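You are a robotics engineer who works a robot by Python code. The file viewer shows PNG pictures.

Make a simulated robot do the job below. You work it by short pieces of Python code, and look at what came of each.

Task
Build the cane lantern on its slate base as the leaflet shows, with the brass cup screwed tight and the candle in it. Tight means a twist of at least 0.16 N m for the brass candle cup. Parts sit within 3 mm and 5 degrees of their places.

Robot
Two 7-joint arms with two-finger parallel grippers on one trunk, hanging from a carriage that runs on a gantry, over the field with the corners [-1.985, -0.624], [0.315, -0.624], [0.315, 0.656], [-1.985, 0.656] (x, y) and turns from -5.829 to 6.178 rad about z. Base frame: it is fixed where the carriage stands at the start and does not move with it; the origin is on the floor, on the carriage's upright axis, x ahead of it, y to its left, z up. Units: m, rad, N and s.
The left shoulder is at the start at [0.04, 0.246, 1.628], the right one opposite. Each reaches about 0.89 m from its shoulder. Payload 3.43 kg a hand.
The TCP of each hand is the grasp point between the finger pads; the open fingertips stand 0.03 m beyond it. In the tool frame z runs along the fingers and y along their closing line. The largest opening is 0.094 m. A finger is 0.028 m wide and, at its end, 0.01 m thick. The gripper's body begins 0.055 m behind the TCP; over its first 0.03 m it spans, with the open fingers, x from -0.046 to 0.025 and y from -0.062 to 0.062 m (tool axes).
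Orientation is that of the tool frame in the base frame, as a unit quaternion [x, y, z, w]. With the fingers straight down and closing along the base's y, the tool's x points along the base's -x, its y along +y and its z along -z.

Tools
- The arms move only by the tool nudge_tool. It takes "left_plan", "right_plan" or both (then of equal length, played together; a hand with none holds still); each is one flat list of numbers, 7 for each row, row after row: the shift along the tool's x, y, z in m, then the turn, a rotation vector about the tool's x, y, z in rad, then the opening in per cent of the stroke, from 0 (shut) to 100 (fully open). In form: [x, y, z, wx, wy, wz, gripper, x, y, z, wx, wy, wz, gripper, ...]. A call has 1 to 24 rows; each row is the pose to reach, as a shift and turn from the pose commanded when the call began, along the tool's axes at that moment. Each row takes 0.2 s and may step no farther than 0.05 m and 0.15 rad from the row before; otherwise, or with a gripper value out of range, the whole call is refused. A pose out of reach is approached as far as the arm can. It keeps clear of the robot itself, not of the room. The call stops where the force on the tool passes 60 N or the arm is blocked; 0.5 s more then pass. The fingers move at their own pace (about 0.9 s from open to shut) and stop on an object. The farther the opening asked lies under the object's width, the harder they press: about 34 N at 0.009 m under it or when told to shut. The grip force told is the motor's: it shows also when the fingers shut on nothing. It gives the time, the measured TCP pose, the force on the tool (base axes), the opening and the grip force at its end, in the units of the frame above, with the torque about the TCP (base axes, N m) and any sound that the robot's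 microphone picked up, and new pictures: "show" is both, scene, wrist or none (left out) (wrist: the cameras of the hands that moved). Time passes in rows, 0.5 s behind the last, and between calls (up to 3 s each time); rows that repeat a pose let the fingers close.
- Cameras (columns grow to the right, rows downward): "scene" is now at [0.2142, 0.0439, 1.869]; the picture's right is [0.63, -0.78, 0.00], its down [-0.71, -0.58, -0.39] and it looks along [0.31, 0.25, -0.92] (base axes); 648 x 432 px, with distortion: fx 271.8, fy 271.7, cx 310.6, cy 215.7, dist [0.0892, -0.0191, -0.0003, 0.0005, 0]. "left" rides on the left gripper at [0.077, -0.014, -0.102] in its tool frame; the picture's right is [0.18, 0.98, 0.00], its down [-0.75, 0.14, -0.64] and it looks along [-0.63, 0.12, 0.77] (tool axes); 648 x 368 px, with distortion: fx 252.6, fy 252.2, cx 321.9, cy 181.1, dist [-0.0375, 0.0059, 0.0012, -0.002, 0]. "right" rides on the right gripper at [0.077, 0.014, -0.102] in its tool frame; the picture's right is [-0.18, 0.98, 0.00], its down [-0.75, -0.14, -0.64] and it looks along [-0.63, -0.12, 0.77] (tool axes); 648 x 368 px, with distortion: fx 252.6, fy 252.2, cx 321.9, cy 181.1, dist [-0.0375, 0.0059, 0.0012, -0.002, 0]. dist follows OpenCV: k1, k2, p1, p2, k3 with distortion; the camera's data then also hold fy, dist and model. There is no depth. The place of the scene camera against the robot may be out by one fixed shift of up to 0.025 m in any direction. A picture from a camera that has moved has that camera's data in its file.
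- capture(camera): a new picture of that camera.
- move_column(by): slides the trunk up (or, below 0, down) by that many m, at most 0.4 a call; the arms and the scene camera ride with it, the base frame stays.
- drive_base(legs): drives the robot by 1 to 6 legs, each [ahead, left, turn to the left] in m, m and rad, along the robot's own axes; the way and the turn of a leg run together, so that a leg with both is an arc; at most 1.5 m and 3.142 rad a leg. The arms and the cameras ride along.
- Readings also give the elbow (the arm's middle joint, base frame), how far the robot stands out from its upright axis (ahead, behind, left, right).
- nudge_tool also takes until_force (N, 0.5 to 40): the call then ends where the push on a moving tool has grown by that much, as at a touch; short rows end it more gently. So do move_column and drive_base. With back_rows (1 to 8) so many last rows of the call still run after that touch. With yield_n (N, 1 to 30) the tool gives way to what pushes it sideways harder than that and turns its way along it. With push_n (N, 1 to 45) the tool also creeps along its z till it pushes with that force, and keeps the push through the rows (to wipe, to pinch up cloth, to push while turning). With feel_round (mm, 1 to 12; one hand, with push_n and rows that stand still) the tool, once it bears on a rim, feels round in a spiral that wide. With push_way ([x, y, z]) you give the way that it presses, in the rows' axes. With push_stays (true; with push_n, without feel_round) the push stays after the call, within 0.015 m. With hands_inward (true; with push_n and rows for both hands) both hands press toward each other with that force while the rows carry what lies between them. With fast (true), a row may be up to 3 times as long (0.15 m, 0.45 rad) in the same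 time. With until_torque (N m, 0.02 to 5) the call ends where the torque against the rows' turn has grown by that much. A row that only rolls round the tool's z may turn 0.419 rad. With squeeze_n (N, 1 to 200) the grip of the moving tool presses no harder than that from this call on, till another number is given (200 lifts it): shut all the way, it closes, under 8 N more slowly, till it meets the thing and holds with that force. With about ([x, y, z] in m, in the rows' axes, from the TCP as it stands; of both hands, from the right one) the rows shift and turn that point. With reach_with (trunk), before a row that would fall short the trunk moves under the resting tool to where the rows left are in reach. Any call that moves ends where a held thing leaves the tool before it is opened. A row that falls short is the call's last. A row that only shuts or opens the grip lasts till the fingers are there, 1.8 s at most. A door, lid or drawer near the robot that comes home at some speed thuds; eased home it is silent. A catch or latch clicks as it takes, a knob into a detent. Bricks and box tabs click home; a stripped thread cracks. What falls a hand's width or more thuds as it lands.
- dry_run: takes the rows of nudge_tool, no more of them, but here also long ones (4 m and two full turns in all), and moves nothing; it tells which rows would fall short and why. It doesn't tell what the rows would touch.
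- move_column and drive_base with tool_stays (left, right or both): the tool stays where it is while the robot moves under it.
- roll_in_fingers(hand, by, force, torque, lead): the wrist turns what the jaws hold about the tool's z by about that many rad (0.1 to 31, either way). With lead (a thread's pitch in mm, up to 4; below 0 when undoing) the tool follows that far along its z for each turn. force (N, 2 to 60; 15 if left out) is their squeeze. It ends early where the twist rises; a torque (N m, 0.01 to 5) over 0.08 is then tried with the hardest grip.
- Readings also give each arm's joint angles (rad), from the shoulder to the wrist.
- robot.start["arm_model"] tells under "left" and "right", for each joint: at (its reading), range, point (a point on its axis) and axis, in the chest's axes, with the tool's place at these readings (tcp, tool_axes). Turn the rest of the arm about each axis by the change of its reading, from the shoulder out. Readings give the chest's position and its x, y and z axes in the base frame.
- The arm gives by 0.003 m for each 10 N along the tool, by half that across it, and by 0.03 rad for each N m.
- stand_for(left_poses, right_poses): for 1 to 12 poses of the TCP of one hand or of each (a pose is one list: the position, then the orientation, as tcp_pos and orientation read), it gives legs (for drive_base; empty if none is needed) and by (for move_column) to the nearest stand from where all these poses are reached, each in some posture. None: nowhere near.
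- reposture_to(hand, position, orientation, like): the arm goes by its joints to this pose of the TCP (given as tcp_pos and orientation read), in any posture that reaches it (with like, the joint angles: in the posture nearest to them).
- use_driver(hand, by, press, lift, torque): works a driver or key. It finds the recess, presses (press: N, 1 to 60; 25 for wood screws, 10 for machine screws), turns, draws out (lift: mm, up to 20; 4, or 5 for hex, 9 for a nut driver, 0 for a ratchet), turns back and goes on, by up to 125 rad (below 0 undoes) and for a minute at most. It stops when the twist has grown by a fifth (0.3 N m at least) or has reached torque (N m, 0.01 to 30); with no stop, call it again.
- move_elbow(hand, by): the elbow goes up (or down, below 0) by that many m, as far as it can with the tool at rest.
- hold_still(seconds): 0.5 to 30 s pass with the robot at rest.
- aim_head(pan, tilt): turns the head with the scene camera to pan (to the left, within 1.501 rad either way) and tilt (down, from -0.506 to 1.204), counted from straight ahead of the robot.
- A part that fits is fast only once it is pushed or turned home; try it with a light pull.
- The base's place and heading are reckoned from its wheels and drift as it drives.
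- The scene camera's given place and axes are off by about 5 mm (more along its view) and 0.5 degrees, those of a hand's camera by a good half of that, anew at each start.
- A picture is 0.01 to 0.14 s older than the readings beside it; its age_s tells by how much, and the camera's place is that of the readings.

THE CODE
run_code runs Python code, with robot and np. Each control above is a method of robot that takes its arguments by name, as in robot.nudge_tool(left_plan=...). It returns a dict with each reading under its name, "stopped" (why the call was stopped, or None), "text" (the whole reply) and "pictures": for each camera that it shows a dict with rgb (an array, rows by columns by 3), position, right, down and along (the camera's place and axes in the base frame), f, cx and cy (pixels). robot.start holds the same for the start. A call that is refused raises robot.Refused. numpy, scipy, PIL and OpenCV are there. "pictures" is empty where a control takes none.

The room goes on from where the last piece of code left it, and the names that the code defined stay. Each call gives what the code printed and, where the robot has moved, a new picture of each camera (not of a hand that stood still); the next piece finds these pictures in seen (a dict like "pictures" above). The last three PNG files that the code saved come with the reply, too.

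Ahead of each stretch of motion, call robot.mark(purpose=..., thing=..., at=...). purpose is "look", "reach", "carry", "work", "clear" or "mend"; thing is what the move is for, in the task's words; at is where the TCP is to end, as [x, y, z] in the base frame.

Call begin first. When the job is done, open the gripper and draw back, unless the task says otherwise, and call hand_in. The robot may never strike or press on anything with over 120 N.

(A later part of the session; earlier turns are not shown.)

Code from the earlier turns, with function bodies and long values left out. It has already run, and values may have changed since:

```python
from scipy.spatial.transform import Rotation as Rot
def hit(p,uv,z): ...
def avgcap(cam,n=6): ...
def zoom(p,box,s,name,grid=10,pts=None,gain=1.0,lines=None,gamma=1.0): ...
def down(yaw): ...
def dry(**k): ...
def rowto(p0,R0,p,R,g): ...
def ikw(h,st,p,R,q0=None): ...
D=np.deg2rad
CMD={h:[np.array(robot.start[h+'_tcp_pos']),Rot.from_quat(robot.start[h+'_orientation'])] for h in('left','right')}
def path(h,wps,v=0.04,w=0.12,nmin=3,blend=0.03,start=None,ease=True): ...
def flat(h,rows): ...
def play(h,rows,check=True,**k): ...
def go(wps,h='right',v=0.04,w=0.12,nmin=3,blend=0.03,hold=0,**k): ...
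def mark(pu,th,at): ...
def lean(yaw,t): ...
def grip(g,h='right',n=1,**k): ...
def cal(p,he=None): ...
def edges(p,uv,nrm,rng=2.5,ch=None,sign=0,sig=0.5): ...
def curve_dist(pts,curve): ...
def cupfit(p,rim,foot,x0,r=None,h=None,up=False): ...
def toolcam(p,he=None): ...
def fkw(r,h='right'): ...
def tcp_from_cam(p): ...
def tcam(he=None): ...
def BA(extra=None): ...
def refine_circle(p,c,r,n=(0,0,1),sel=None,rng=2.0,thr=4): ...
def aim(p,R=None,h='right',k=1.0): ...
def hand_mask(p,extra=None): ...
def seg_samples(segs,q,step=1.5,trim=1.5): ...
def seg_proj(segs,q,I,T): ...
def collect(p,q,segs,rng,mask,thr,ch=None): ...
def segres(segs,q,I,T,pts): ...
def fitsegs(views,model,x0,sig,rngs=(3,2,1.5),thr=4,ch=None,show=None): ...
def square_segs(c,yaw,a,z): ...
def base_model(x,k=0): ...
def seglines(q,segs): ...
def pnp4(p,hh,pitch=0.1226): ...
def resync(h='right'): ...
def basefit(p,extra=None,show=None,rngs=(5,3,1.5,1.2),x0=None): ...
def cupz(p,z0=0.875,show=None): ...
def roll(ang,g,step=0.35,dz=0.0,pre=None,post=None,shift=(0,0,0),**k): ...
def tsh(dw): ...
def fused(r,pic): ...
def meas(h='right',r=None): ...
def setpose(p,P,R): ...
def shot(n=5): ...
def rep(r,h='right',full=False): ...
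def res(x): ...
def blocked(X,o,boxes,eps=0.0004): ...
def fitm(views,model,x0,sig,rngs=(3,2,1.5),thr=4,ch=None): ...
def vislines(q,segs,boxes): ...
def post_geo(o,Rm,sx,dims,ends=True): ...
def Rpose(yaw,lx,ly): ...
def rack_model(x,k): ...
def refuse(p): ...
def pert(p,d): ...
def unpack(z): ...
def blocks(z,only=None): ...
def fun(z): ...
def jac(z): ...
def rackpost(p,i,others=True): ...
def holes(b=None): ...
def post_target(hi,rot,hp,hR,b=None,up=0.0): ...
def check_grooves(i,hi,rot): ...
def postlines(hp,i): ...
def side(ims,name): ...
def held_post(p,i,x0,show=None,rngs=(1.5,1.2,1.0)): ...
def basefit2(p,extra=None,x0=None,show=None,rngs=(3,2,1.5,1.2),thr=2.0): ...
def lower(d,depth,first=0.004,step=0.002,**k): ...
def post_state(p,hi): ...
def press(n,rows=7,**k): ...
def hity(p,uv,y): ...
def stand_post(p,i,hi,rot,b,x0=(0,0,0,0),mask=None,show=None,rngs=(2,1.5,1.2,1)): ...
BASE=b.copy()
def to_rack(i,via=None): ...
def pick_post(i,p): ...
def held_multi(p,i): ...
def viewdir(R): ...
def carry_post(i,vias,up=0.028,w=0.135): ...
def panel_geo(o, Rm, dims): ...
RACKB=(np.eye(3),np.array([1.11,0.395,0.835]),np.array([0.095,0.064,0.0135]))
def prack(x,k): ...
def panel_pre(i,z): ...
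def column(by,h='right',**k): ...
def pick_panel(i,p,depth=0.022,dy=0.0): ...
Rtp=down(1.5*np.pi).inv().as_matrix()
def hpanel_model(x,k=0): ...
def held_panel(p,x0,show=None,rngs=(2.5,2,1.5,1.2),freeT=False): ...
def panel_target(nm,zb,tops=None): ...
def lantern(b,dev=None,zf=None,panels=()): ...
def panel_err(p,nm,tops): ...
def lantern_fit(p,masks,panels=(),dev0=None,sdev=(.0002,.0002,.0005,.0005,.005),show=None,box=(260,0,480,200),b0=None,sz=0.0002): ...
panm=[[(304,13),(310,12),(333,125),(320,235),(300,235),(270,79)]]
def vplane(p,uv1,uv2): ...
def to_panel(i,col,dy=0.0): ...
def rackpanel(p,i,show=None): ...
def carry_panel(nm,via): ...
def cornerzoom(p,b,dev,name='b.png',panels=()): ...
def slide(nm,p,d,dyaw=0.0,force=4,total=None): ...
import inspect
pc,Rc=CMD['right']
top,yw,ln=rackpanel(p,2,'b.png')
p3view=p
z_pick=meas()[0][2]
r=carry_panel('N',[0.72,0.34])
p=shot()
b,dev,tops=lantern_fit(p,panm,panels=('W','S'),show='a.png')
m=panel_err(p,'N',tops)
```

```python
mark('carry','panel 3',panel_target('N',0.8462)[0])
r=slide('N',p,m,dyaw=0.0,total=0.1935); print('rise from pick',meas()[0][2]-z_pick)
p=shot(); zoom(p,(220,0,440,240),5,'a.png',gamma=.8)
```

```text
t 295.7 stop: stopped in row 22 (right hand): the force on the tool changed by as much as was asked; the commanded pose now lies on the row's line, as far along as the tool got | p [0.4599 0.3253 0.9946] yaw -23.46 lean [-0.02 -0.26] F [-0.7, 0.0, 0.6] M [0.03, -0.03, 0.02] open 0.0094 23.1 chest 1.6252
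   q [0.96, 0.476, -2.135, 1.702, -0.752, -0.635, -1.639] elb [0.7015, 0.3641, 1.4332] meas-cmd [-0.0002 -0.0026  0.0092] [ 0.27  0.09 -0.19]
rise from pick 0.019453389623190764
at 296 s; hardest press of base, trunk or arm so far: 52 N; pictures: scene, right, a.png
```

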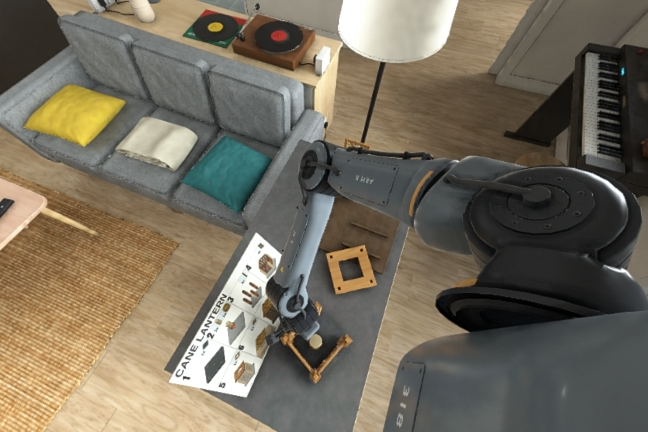

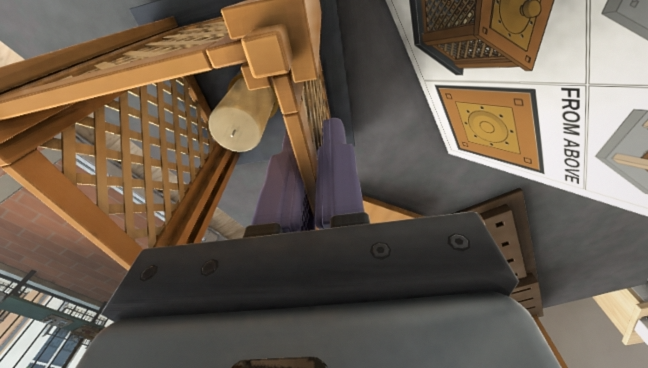

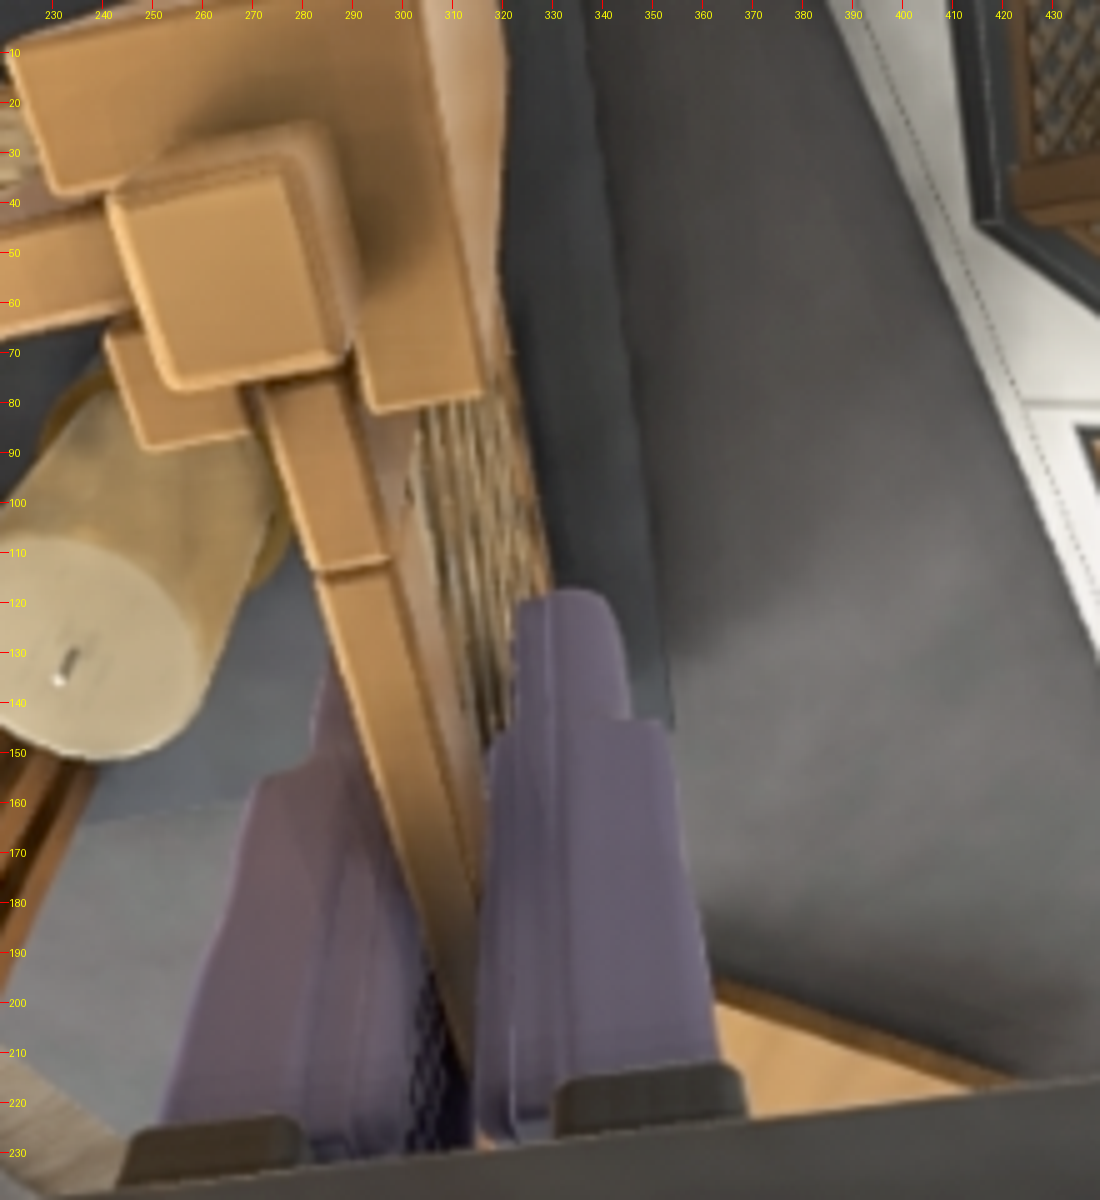

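```python
p0,R0_=CMD['right']
Rh=Rot.from_euler('y',np.pi/2)*down(0)   # fingers to -x
print(Rh.apply([0,0,1]),Rh.apply([1,0,0]))
for Rh_ in (Rot.from_euler('z',-0.3)*Rot.from_euler('y',1.2)*down(np.pi*1.5),):
  print(Rh_.apply([0,0,1]),Rh_.apply([1,0,0]))
  for z in (1.15,1.2,1.25,1.3,1.35,1.4,1.45):
    rows=rowto(p0,R0_,[0.6,0.3,z],down(1.6*np.pi),30)+rowto(p0,R0_,[0.5,0.33,z],Rh_,30)+rowto(p0,R0_,[0.31,0.3,z],Rh_,30)
    for y in (0.25,0.2,0.15,0.1): rows+=rowto(p0,R0_,[0.31,y,z],Rh_,30)
    print(z,dry(right_plan=rows)[:420]); print()
```

```text
[-1.  0. -0.] [-0.  0.  1.]
[-0.8904  0.2754 -0.3624] [ 0.2955  0.9553 -0.    ]
1.15 every row is in reach

1.2 every row is in reach

1.25 right hand would fall short: row 1 (row 1: joint 4 at its end (1 is at the shoulder); short by 0.011 m and 0.035 rad; another posture of the arm reaches the last pose; with reach_with the robot looks for a place from which the rows are in reach)

1.3 right hand would fall short: row 1, 2, 5, 6, 7 (row 1: joint 4, 5 at its end (1 is at the shoulder); short by 0.062 m and 0.157 rad; another posture of the arm reaches the last pose; with reach_with the robot looks for a place from which the rows are in reach)

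1.35 right hand would fall short: row 1, 2, 3, 4, 5, 6, 7 (row 1: joint 4, 5 at its end (1 is at the shoulder); short by 0.113 m and 0.244 rad; no clear posture reaches the last pose from here; it does with the tool turned by [0.07, 0.244, 0.0] rad about the base axes; with reach_with the robot looks for a place from which the rows are in reach)

1.4 right hand would fall short: row 1, 2, 3, 4, 5, 6, 7 (row 1: joint 4, 5 at its end (1 is at the shoulder); short by 0.162 m and 0.314 rad; no clear posture reaches the last pose from here; it does with the tool turned by [0.157, 0.506, 0.0] rad about the base axes; with reach_with the robot looks for a place from which the rows are in reach)

1.45 right hand would fall short: row 1, 2, 3, 4, 5, 6, 7 (row 1: joint 4, 5 at its end (1 is at the shoulder); short by 0.209 m and 0.367 rad; no clear posture reaches the last pose from here; with reach_with the robot looks for a place from which the rows are in reach)
at 296 s; hardest press of base, trunk or arm so far: 52 N; pictures: scene
```

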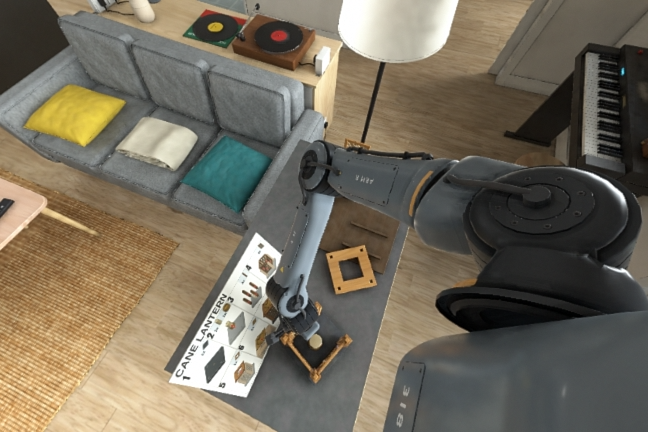

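```python
def Rdir(zd,xh):
    zd=np.array(zd,float); zd/=np.linalg.norm(zd); x=np.array(xh,float); x-=zd*(x@zd); x/=np.linalg.norm(x); return Rot.from_matrix(np.c_[x,np.cross(zd,x),zd])
def probe(P):
    out=[]
    for zd in ([-.8,0,.6],[-.6,-.5,.6],[-.9,-.3,.2],[-.4,-.7,.5]):
        for xh in ([0,0,-1],[0,1,0]):
            R=Rdir(zd,xh); t=dry(right_plan=rowto(p0,R0_,np.array(P)-R.apply([0,0,0.03]),R,0))
            ok=('every row' in t) or ('another posture of the arm reaches' in t)
            out.append(ok)
            if ok: return True,t
    return False,t
for xy in ((0.466,0.185),(0.41,0.21),(0.35,0.23),(0.38,0.15),(0.315,0.085)):
    res=[]
    for dz in (-0.33,-0.28,-0.24,-0.20,-0.16,-0.12):
        ok,t=probe([xy[0],xy[1],1.625+dz]); res.append((dz,ok))
        if not ok: break
    print(xy,res,t[:260])
```

```text
(0.466, 0.185) [(-0.33, True), (-0.28, True), (-0.24, True), (-0.2, True), (-0.16, True), (-0.12, True)] every row is in reach
(0.41, 0.21) [(-0.33, True), (-0.28, True), (-0.24, True), (-0.2, True), (-0.16, True), (-0.12, True)] right hand would fall short: row 1 (row 1: joint 4 at its end (1 is at the shoulder); short by 0.006 m and 0.035 rad; another posture of the arm reaches the last pose; with reach_with the robot looks for a place from which the rows are in reach)
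(0.35, 0.23) [(-0.33, True), (-0.28, True), (-0.24, True), (-0.2, True), (-0.16, True), (-0.12, True)] every row is in reach
(0.38, 0.15) [(-0.33, True), (-0.28, True), (-0.24, True), (-0.2, True), (-0.16, False)] right hand would fall short: row 1 (row 1: the arm would meet the robot's body; short by 0.019 m and 0.087 rad; the last pose is in reach with the trunk moved by -0.45 m; with reach_with the robot looks for a place from which the rows are in reach)
(0.315, 0.085) [(-0.33, True), (-0.28, True), (-0.24, True), (-0.2, True), (-0.16, False)] right hand would fall short: row 1 (row 1: the arm would meet the robot's body; short by 0.02 m and 0.087 rad; no clear posture reaches the last pose from here; with reach_with the robot looks for a place from which the rows are in reach)
at 296 s; hardest press of base, trunk or arm so far: 52 N; pictures: scene
```

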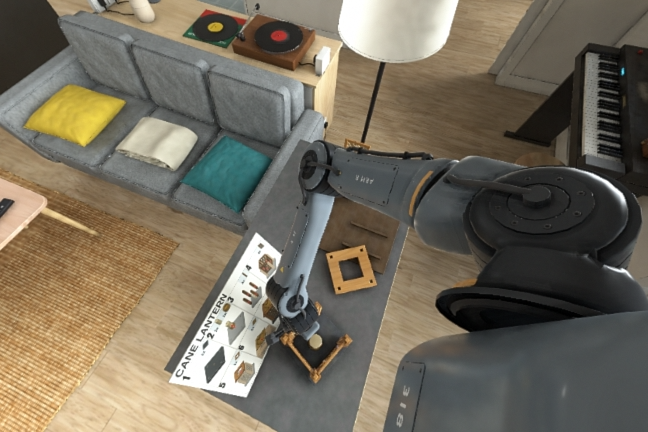

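```python
pc,Rc=CMD['right']; mark('clear','panel 3',pc+[0,0,0.095])
top4,yw4,ln4=rackpanel(p3view,3,'b.png'); print(top4,yw4,ln4)
PA=np.array([1.04,0.31,1.115]); RA=down(1.5*np.pi)
rows=path('right',[(pc+[0,0,0.095],Rc,30),(PA,RA,32)],0.04,0.12,3,0.02); print(len(rows),dry(right_plan=flat('right',rows)))
print(robot.start['arm_model']['right'])
```

```text
panel 4 [ 0.0026  0.0019 -0.      0.001   0.0005] 126 142
[1.1853 0.398  0.9979] -0.00511173923514689 -0.03
19 every row is in reach
{'at': [0.26372, -0.15341, -0.50894, 1.29957, -0.05323, -1.60361, 0.58277], 'range': [[-1.15192, 2.96706], [-0.40143, 2.56563], [-2.56563, 2.56563], [0.03491, 2.51327], [-1.46608, 1.46608], [-2.00713, 2.00713], [-3.00197, 3.00197]], 'point': [[0.04, -0.1732, 0.0], [0.04, -0.2462, 0.0], [0.0662, -0.2307, -0.097], [0.153, -0.1794, -0.3139], [0.398, -0.0359, -0.3358], [0.4632, 0.0071, -0.3333], [0.4632, 0.0071, -0.3883]], 'axis': [[0.0, -1.0, 0.0], [-0.9654, 0.0, -0.2606], [0.2576, 0.1528, -0.9541], [0.5052, -0.863, -0.0018], [0.0274, 0.0181, -0.9995], [0.5504, -0.8349, 0.0], [0.0, 0.0, -1.0]], 'slides': [False, False, False, False, False, False, False], 'tcp': [0.4632, 0.0071, -0.5233], 'tool_axes': [[-1.0, 0.0, 0.0], [0.0, 1.0, 0.0], [0.0, 0.0, -1.0]]}
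at 296 s; hardest press of base, trunk or arm so far: 52 N; pictures: scene, b.png
```

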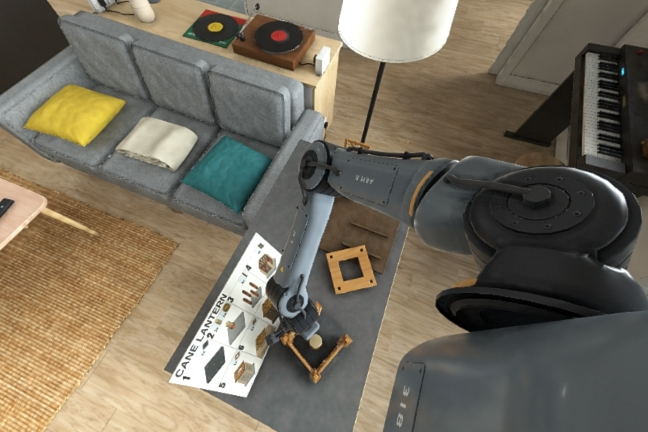

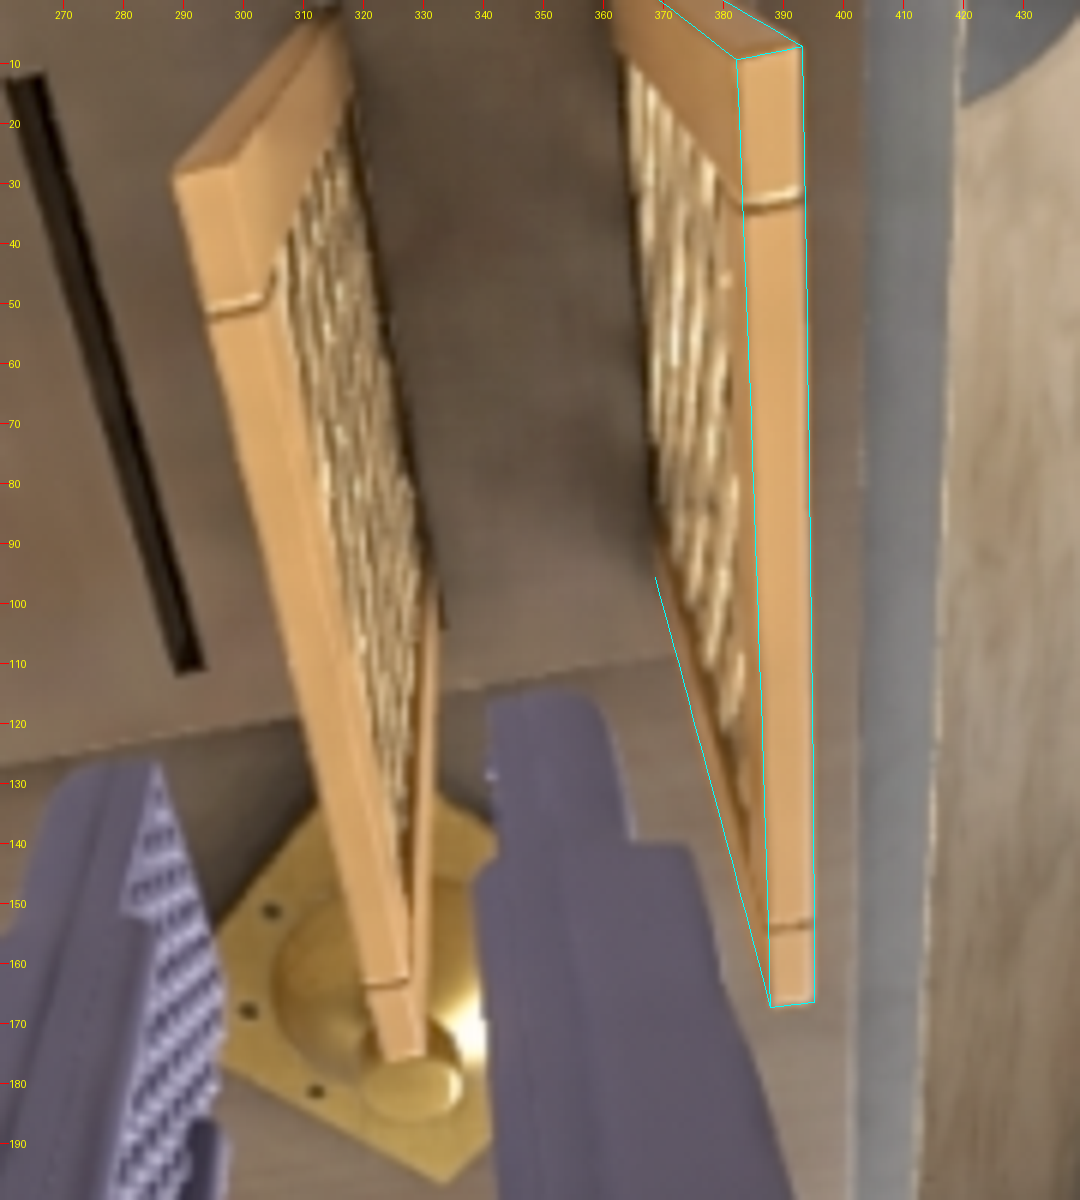

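```python
r=grip(28)
pc,Rc=CMD['right']
mark('reach','panel 4',[1.19,0.398,0.976])
r=go([(pc+[0,0,0.095],Rc,30),(PA,RA,32)],v=0.04,blend=0.02)
RFv=shot()
r=column(-0.35,tool_stays='right'); print(r['text'][:200])
resync(); print(CMD['right'][0])
```

```text
t 296.4 stop: None | p [0.4599 0.3253 0.9946] yaw -23.45 lean [-0.02 -0.26] F [-0.36, 0.01, 0.31] M [0.02, 0.03, -0.02] open 0.0266 0.0 chest 1.6253
   q [0.96, 0.476, -2.135, 1.702, -0.752, -0.635, -1.639] elb [0.7015, 0.3641, 1.4332] meas-cmd [ 0.     -0.0001 -0.    ] [-0. -0.  0.]
t 301.2 stop: None | p [1.0413 0.3135 1.1134] yaw -89.62 lean [0.27 0.02] F [-0.5, -0.7, 0.4] M [-0.01, 0.02, -0.01] open 0.0325 0.1 chest 1.6255
   q [1.052, 1.466, -1.988, 1.147, -0.67, 0.291, -1.761] elb [0.8955, 0.1621, 1.5824] meas-cmd [ 0.0013  0.0035 -0.0016] [-0.02  0.27  0.38]
t 308.4 stop: None | p [1.041  0.3142 1.114 ] yaw -89.65 lean [ 0.17 -0.02] F [0.2, 0.6, 0.1] M [0.0, 0.02, 0.01] open 0.0307 0.1 chest 1.2765
   q [0.504, 2.002, -0.709, 1.457, -1.456, 0.394, -1.934] elb [0.8758, 0.076, 1.395] meas-cmd [ 0.001   0.0042 -0.001 ] [0.02 0.17 0.35]
time: 308.4
left_tcp_pos: [0.0387, 0.3621, 0.8001]
left_orientation: [-0.702, 0.713, -0.001, 0.0]
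left_force: [0.0, 0.8, -0.3]
left_moment: [0.0, 0.0, -0.01]
left_opening: 0.0939
left_gripper_force: 0
[1.041  0.3142 1.114 ]
at 308 s; hardest press of base, trunk or arm so far: 52 N; pictures: scene, right, left
```

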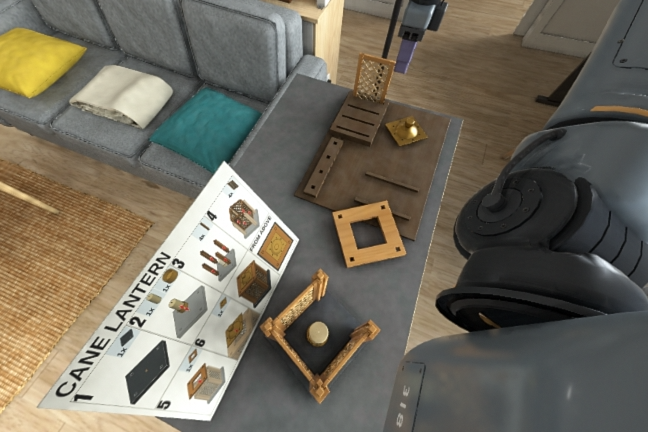

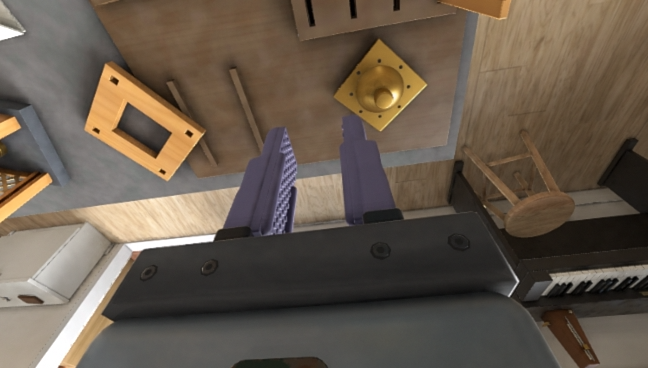

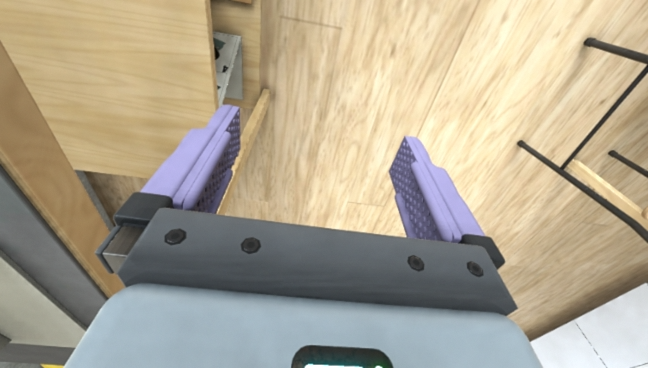

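```python
S10=avgcap('scene',5); R55=shot(); R56=RFv
pre=np.array([1.186,0.312,0.992]); 
pc,Rc=CMD['right']
rows=path('right',[(pre,RA,32),(np.array([1.186,0.398,0.976]),RA,32)],0.04,0.12,3,0.02); print(dry(right_plan=flat('right',rows)))
r=go([(pre,RA,32)],v=0.035)
p=shot(); R57=p; zoom(p,(220,0,440,240),5,'a.png',gamma=.8)
```

```text
right hand would fall short: row 8, 9 (row 8: joint 1 at its end (1 is at the shoulder); short by 0.009 m and 0.0 rad; another posture of the arm reaches the last pose; with reach_with the robot looks for a place from which the rows are in reach)
t 310.5 stop: None | p [1.1864 0.312  0.9917] yaw -90.10 lean [-0.    0.29] F [0.5, 0.7, -0.9] M [0.02, 0.0, 0.01] open 0.0307 0.0 chest 1.2747
   q [-0.85, 1.901, -0.274, 0.707, -0.771, 0.955, -1.909] elb [0.8865, 0.21, 1.3203] meas-cmd [ 0.0004 -0.     -0.0003] [-0.29 -0.   -0.1 ]
at 311 s; hardest press of base, trunk or arm so far: 52 N; pictures: scene, right, a.png
```

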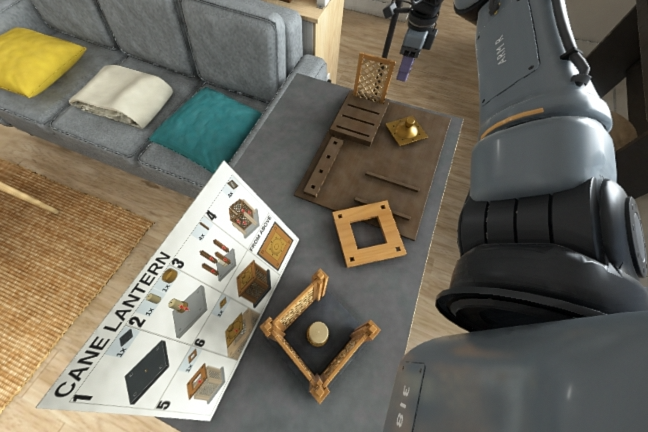

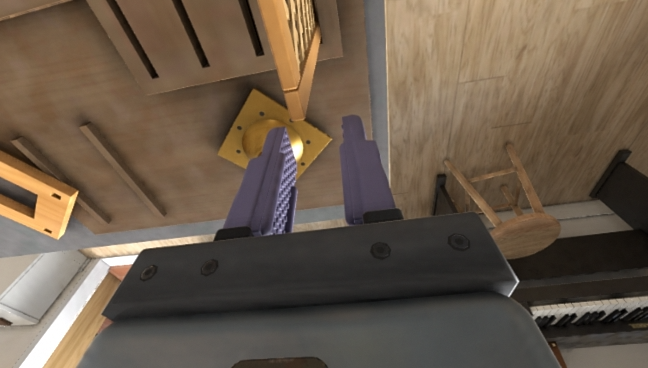

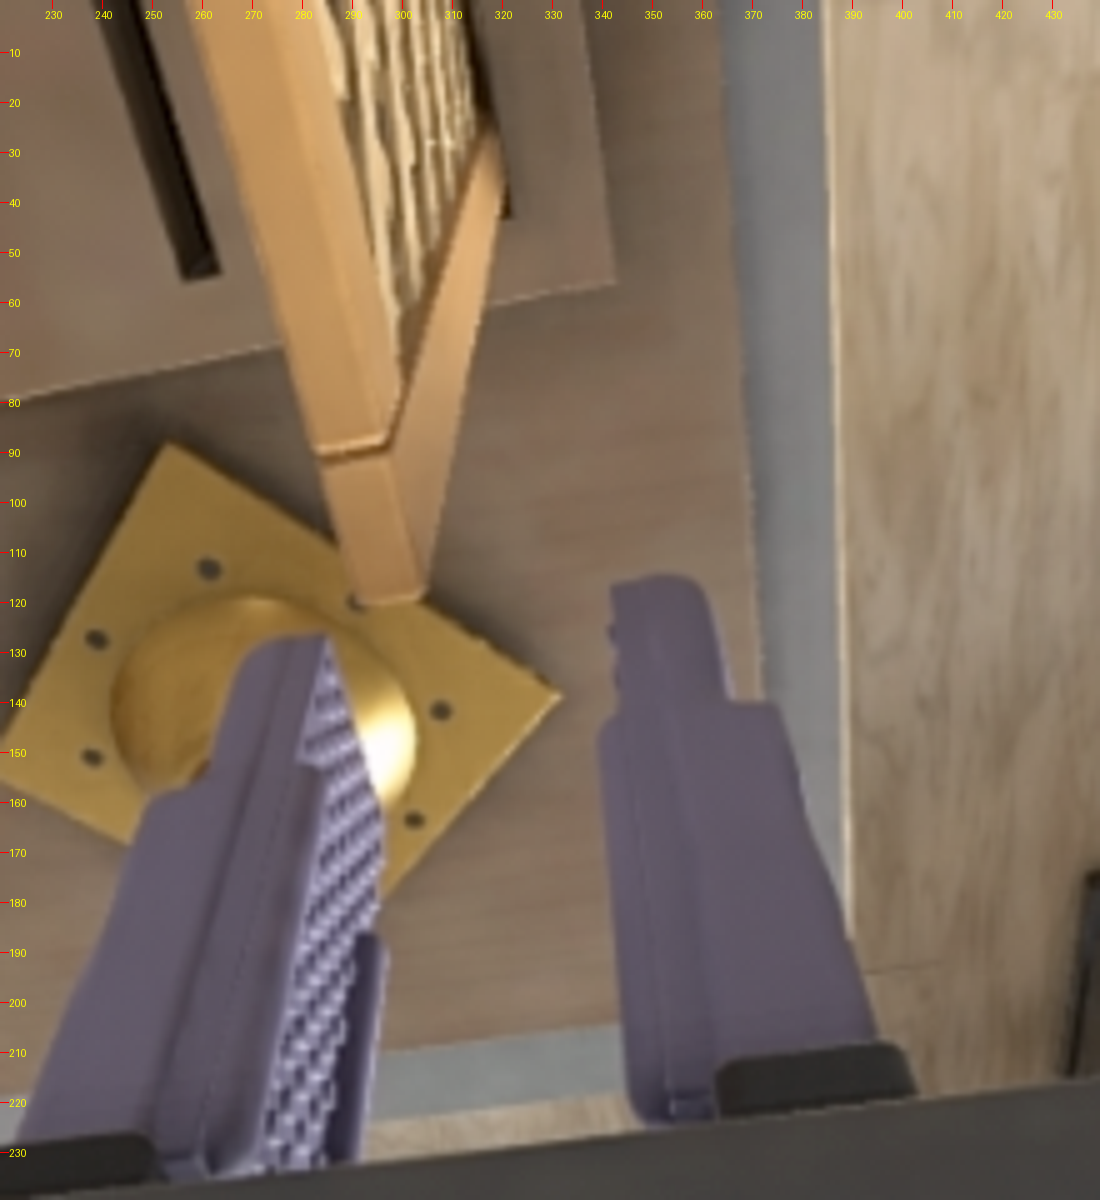

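```python
top,yw,ln=rackpanel(p,3,'b.png'); print(top,yw,ln)
for dy in (0,-0.005,-0.01,-0.015,-0.02):
  for dz in (0,0.006):
    pg=top+[-ln*0.16,dy,-0.022+dz]; pc_,Rc_=aim(pg,down(1.5*np.pi+yw))
    rows=path('right',[(pc_,Rc_,32)],v=0.022,blend=0.008)+[(pc_,Rc_,0),(pc_+[0,0,0.015],Rc_,0),(pc_+[0,0,0.03],Rc_,0),(pc_+[-0.03,0,0.04],Rc_,0)]
    print(dy,dz,dry(right_plan=flat('right',rows))[:200])
```

```text
panel 4 [0.0045 0.0111 0.0188 0.001  0.0316] 74 96
[1.1872 0.4072 1.0167] 0.026044375591197128 -0.03
0 0 right hand would fall short: row 5, 6, 7, 8, 9, 10 (row 5: joint 1 at its end (1 is at the shoulder); short by 0.004 m and 0.0 rad; another posture of the arm reaches the last pose; with reach_with th
0 0.006 right hand would fall short: row 6, 7, 8, 9, 10 (row 6: joint 1 at its end (1 is at the shoulder); short by 0.013 m and 0.0 rad; another posture of the arm reaches the last pose; with reach_with the r
-0.005 0 right hand would fall short: row 6, 7, 8, 9 (row 6: joint 1 at its end (1 is at the shoulder); short by 0.013 m and 0.0 rad; another posture of the arm reaches the last pose; with reach_with the robot
-0.005 0.006 right hand would fall short: row 6, 7, 8, 9 (row 6: joint 1 at its end (1 is at the shoulder); short by 0.009 m and 0.0 rad; another posture of the arm reaches the last pose; with reach_with the robot
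-0.01 0 right hand would fall short: row 5, 6, 7, 8 (row 5: joint 1 at its end (1 is at the shoulder); short by 0.008 m and 0.0 rad; another posture of the arm reaches the last pose; with reach_with the robot
-0.01 0.006 right hand would fall short: row 5, 6, 7 (row 5: joint 1 at its end (1 is at the shoulder); short by 0.004 m and 0.0 rad; another posture of the arm reaches the last pose; with reach_with the robot lo
-0.015 0 right hand would fall short: row 6, 7 (row 6: joint 1 at its end (1 is at the shoulder); short by 0.006 m and 0.0 rad; another posture of the arm reaches the last pose; with reach_with the robot looks
-0.015 0.006 right hand would fall short: row 6 (row 6: joint 1 at its end (1 is at the shoulder); short by 0.004 m and 0.0 rad; another posture of the arm reaches the last pose; with reach_with the robot looks fo
-0.02 0 every row is in reach
-0.02 0.006 every row is in reach
at 311 s; hardest press of base, trunk or arm so far: 52 N; pictures: scene, b.png
```

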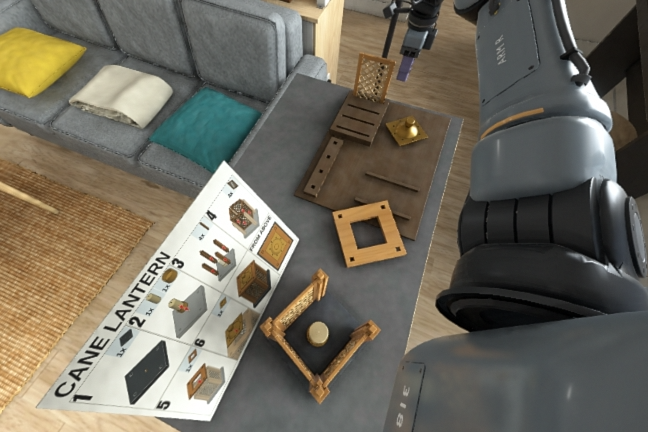

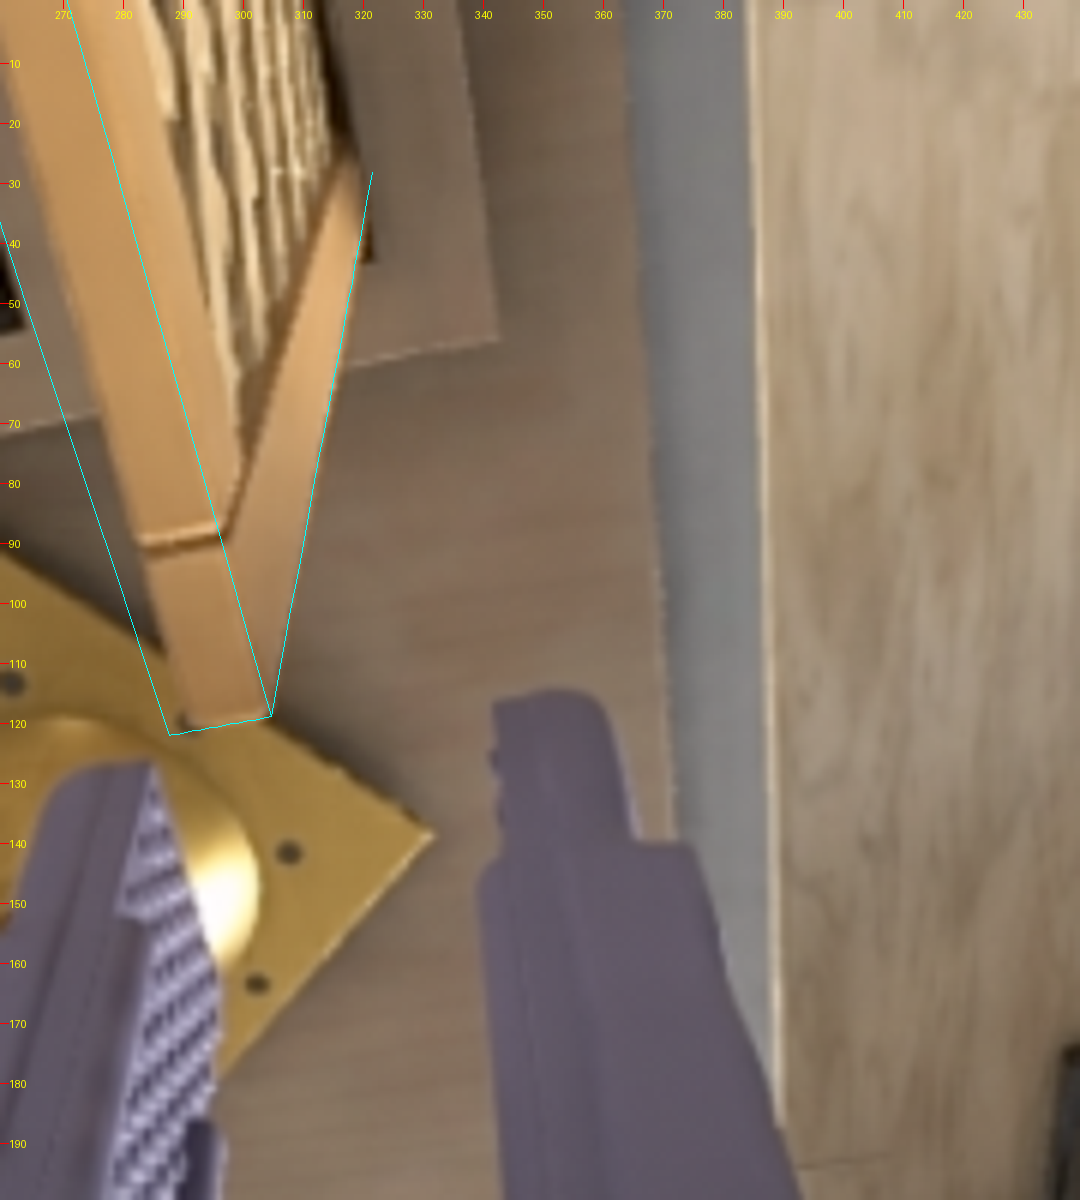

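```python
q=cal(p)
for uv in ((291.5,120.3),(304.6,118.6),(256.5,0),(276.5,0)): print(hit(q,uv,0.9979) if False else hit(q,*([uv,0.9979])))
top=np.array([1.1853,0.398,0.9979]); yw=-0.005
for dy in (0,-0.005,-0.01,-0.015,-0.02,-0.025,-0.03):
    pg=top+[0.0048,dy,-0.022]; pc_,Rc_=aim(pg,down(1.5*np.pi+yw))
    rows=path('right',[(pc_,Rc_,32)],v=0.022,blend=0.008)+[(pc_,Rc_,0),(pc_+[0,0,0.015],Rc_,0),(pc_+[0,0,0.03],Rc_,0),(pc_+[-0.03,0,0.04],Rc_,0)]
    print(dy,dry(right_plan=flat('right',rows))[:200])
```

```text
[1.1829 0.3449 0.9979]
[1.1883 0.3447 0.9979]
[1.1829 0.3865 0.9979]
[1.1889 0.3853 0.9979]
0 right hand would fall short: row 4, 5, 6, 7, 8, 9 (row 4: joint 1 at its end (1 is at the shoulder); short by 0.004 m and 0.0 rad; another posture of the arm reaches the last pose; with reach_with the
-0.005 right hand would fall short: row 5, 6, 7, 8 (row 5: joint 1 at its end (1 is at the shoulder); short by 0.013 m and 0.0 rad; another posture of the arm reaches the last pose; with reach_with the robot
-0.01 right hand would fall short: row 5, 6, 7, 8 (row 5: joint 1 at its end (1 is at the shoulder); short by 0.008 m and 0.0 rad; another posture of the arm reaches the last pose; with reach_with the robot
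-0.015 right hand would fall short: row 5, 6, 7 (row 5: joint 1 at its end (1 is at the shoulder); short by 0.006 m and 0.0 rad; another posture of the arm reaches the last pose; with reach_with the robot lo
-0.02 right hand would fall short: row 6, 7 (row 6: joint 1 at its end (1 is at the shoulder); short by 0.004 m and 0.0 rad; another posture of the arm reaches the last pose; with reach_with the robot looks
-0.025 every row is in reach
-0.03 every row is in reach
at 311 s; hardest press of base, trunk or arm so far: 52 N; pictures: scene
```

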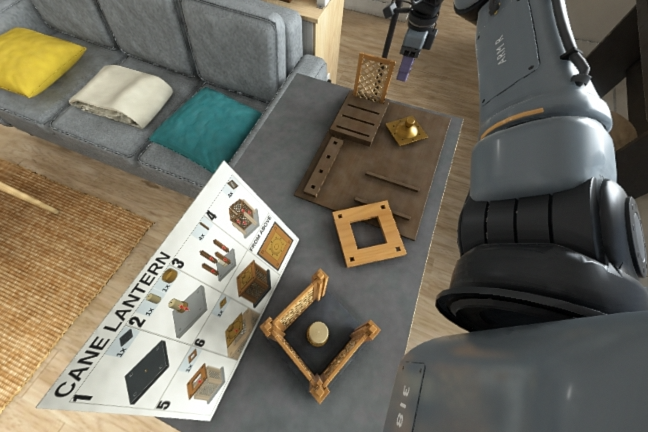

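```python
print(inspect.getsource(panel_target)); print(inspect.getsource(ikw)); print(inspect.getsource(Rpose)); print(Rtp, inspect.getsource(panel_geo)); print(panm)
top=np.array([1.1858,0.3985,0.9979]); yw=-0.005
for t in (-6,-8,-10,-12):
    Rg=lean(1.5*np.pi+yw,t*D); pg=top+[0.0048,0,-0.0]+Rg.apply([0,0,0.022]); pc_,Rc_=aim(pg,Rg)
    rows=path('right',[(pc_,Rc_,32)],v=0.022,blend=0.008)+[(pc_,Rc_,0),(pc_+[0,0,0.015],Rc_,0),(pc_+[0,0,0.03],Rc_,0),(pc_+[-0.03,0,0.04],Rc_,0),(pc_+[-0.1,-0.02,0.07],Rc_,0)]
    print(t,pg,dry(right_plan=flat('right',rows))[:200])
hE=(holes(BASE)[2]+holes(BASE)[3])/2
for t in (0,-8,-10):
    R_=lean(247*D,t*D); poses=[list(np.r_[hE[:2],z])+list(R_.as_quat()) for z in (1.195,1.18,1.1,0.994)]
    print(t,robot.stand_for(right_poses=poses)['text'])
```

```text
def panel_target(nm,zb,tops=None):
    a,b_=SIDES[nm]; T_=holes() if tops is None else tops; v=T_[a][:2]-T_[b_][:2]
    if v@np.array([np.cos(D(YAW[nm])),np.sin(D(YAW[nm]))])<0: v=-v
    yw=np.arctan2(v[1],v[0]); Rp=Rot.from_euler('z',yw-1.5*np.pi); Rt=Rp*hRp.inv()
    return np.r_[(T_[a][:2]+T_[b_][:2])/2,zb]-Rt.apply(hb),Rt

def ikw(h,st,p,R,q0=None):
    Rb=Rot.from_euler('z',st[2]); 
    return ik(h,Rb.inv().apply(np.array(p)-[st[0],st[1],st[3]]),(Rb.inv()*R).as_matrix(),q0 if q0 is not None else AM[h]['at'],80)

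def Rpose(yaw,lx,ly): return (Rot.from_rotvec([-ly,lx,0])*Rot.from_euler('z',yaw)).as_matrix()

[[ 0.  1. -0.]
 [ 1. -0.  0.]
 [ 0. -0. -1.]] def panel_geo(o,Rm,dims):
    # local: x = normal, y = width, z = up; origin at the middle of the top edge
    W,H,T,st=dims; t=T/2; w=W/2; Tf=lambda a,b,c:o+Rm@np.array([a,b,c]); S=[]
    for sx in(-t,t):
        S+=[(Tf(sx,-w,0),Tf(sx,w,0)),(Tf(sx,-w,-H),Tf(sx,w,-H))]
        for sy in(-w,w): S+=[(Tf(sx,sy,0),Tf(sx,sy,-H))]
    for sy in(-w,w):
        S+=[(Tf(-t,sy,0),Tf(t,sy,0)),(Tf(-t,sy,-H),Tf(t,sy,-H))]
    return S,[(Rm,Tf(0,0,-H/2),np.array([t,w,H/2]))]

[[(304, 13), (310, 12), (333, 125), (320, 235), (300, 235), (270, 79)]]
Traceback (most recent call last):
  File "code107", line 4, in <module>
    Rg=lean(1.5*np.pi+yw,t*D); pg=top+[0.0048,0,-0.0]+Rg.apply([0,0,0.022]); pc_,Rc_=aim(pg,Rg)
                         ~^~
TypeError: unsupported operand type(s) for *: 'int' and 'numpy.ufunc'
at 311 s; hardest press of base, trunk or arm so far: 52 N; pictures: none, as the robot has not moved
```

```python
for t in (-6,-8,-10,-12):
    Rg=lean(1.5*np.pi+yw,D(t)); pg=top+[0.0048,0,-0.0]+Rg.apply([0,0,0.022]); pc_,Rc_=aim(pg,Rg)
    rows=path('right',[(pc_,Rc_,32)],v=0.022,blend=0.008)+[(pc_,Rc_,0),(pc_+[0,0,0.015],Rc_,0),(pc_+[0,0,0.03],Rc_,0),(pc_+[-0.03,0,0.04],Rc_,0),(pc_+[-0.07,-0.01,0.06],Rc_,0)]
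    print(t,pg,dry(right_plan=flat('right',rows))[:200])
hE=(holes(BASE)[2]+holes(BASE)[3])/2
for t in (0,-8,-10):
    R_=lean(D(247),D(t))
    for z in (1.195,1.18,1.1,0.994):
        print(t,z,ikw('right',[0.3152,0.0814,1.555,1.6255],np.r_[hE[:2],z],R_,[1.0,0.5,-2.1,2.0,-1.0,-0.6,-2.5]))
```

```text
-6 [1.1906 0.4008 0.976 ] right hand would fall short: row 7, 8 (row 7: joint 1 at its end (1 is at the shoulder); short by 0.005 m and 0.0 rad; another posture of the arm reaches the last pose; with reach_with the robot looks
-8 [1.1906 0.4016 0.9761] every row is in reach
-10 [1.1906 0.4023 0.9762] every row is in reach
-12 [1.1906 0.4031 0.9764] every row is in reach
0 1.195 (array([ 1.3034,  0.5728, -2.1568,  2.4735, -1.2631, -0.7074,  0.6706]), np.float64(6.998570369200895e-16), np.float64(0.03979148049979697))
0 1.18 (array([ 1.2278,  0.608 , -2.1221,  2.4276, -1.2647, -0.744 ,  0.5968]), np.float64(3.1612768373528246e-16), np.float64(0.08570558330994826))
0 1.1 (array([ 0.7302,  0.7749, -1.7572,  2.1719, -1.1903, -0.9249,  0.0817]), np.float64(4.441777602780393e-16), np.float64(0.27578730686652464))
0 0.994 (array([ 0.251 ,  0.7684, -1.3922,  1.8369, -0.7217, -0.9873, -0.6892]), np.float64(2.9564122237507696e-16), np.float64(0.6763475897097946))
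-8 1.195 (array([ 1.4109,  0.2569, -2.3545,  2.493 , -1.2952, -0.8113,  1.0585]), np.float64(4.820619653014337e-16), np.float64(0.02028883766478007))
-8 1.18 (array([ 1.3418,  0.3129, -2.3322,  2.4453, -1.3058, -0.8501,  0.9787]), np.float64(2.357931517789592e-16), np.float64(0.06796608329839726))
-8 1.1 (array([ 0.6557,  0.7282, -1.7357,  2.1773, -1.2959, -1.1344,  0.1918]), np.float64(2.107240982765245e-16), np.float64(0.17013148638038844))
-8 0.994 (array([ 0.1972,  0.7882, -1.4659,  1.8756, -0.3257, -1.1271, -0.9745]), np.float64(2.73143692019548e-16), np.float64(0.6376828480675807))
-10 1.195 (array([ 1.4319,  0.1544, -2.4021,  2.4933, -1.3091, -0.8237,  1.1804]), np.float64(0.000592641917407993), np.float64(0.020000000000000018))
-10 1.18 (array([ 1.3676,  0.2111, -2.3873,  2.4464, -1.3194, -0.8621,  1.1029]), np.float64(2.774270613512706e-16), np.float64(0.06683357618560626))
-10 1.1 (array([-0.1103,  0.7745, -0.9274,  2.2016, -1.0041, -1.3793, -0.657 ]), np.float64(3.80017224060919e-16), np.float64(0.3116380717692184))
-10 0.994 (array([ 0.1906,  0.7895, -1.5029,  1.88  , -0.1816, -1.1522, -1.0771]), np.float64(4.738880867373767e-16), np.float64(0.6332674830479137))
at 311 s; hardest press of base, trunk or arm so far: 52 N; pictures: scene
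```

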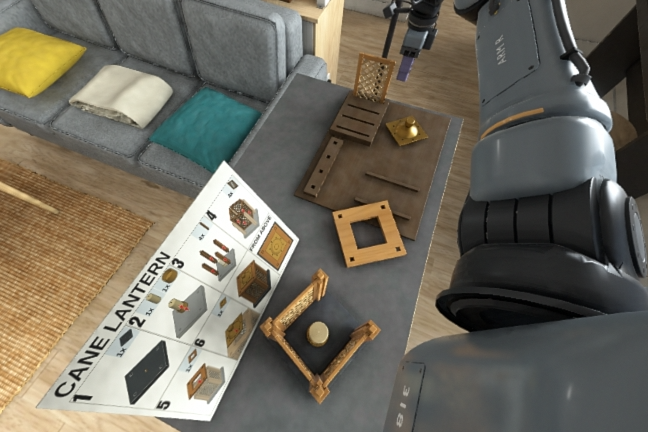

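```python
print(RACKB[1],RACKB[2])
Rg=lean(1.5*np.pi+yw,D(-8.3)); pg=top+[0.0045,-0.001,0]+Rg.apply([0,0,0.022]); pc_,Rc_=aim(pg,Rg)
mark('reach','panel 4',pg)
pc,Rc=CMD['right']
rows=path('right',[(pc_+[-0.002,-0.012,0.002],Rc_,32),(pc_,Rc_,32)],v=0.022,blend=0.005)+[(pc_,Rc_,32),(pc_,Rc_,0)]
r=play('right',rows,squeeze_n=25); z_pick=meas()[0][2]
p=shot(); zoom(p,(220,0,440,240),5,'a.png',gamma=.8)
pc,Rc=CMD['right']
for PB in ([1.04,0.32,1.10],[1.04,0.32,1.13],[1.04,0.35,1.13],[1.02,0.35,1.15]):
    print(PB,dry(right_plan=flat('right',path('right',[(pc+[0,0,0.036],Rc,0),(pc+[-0.05,-0.008,0.05],Rc,0),(np.array(PB),Rc,0)],v=0.025,blend=0.006)))[:200])
```

```text
[1.11  0.395 0.835] [0.095  0.064  0.0135]
t 314.3 stop: None | p [1.1899 0.3997 0.9765] yaw -90.13 lean [-0.25 -8.39] F [-0.03, 0.16, -0.15] M [0.02, 0.02, 0.02] open 0.0098 21.4 chest 1.2752
   q [-1.18, 1.943, -0.087, 0.593, -0.286, 1.047, -1.461] elb [0.8811, 0.2369, 1.2917] meas-cmd [-0.    -0.001  0.   ] [-0.17 -0.22  0.04]
[1.04, 0.32, 1.1] every row is in reach
[1.04, 0.32, 1.13] every row is in reach
[1.04, 0.35, 1.13] every row is in reach
[1.02, 0.35, 1.15] every row is in reach
at 314 s; hardest press of base, trunk or arm so far: 52 N; pictures: scene, right, a.png
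```

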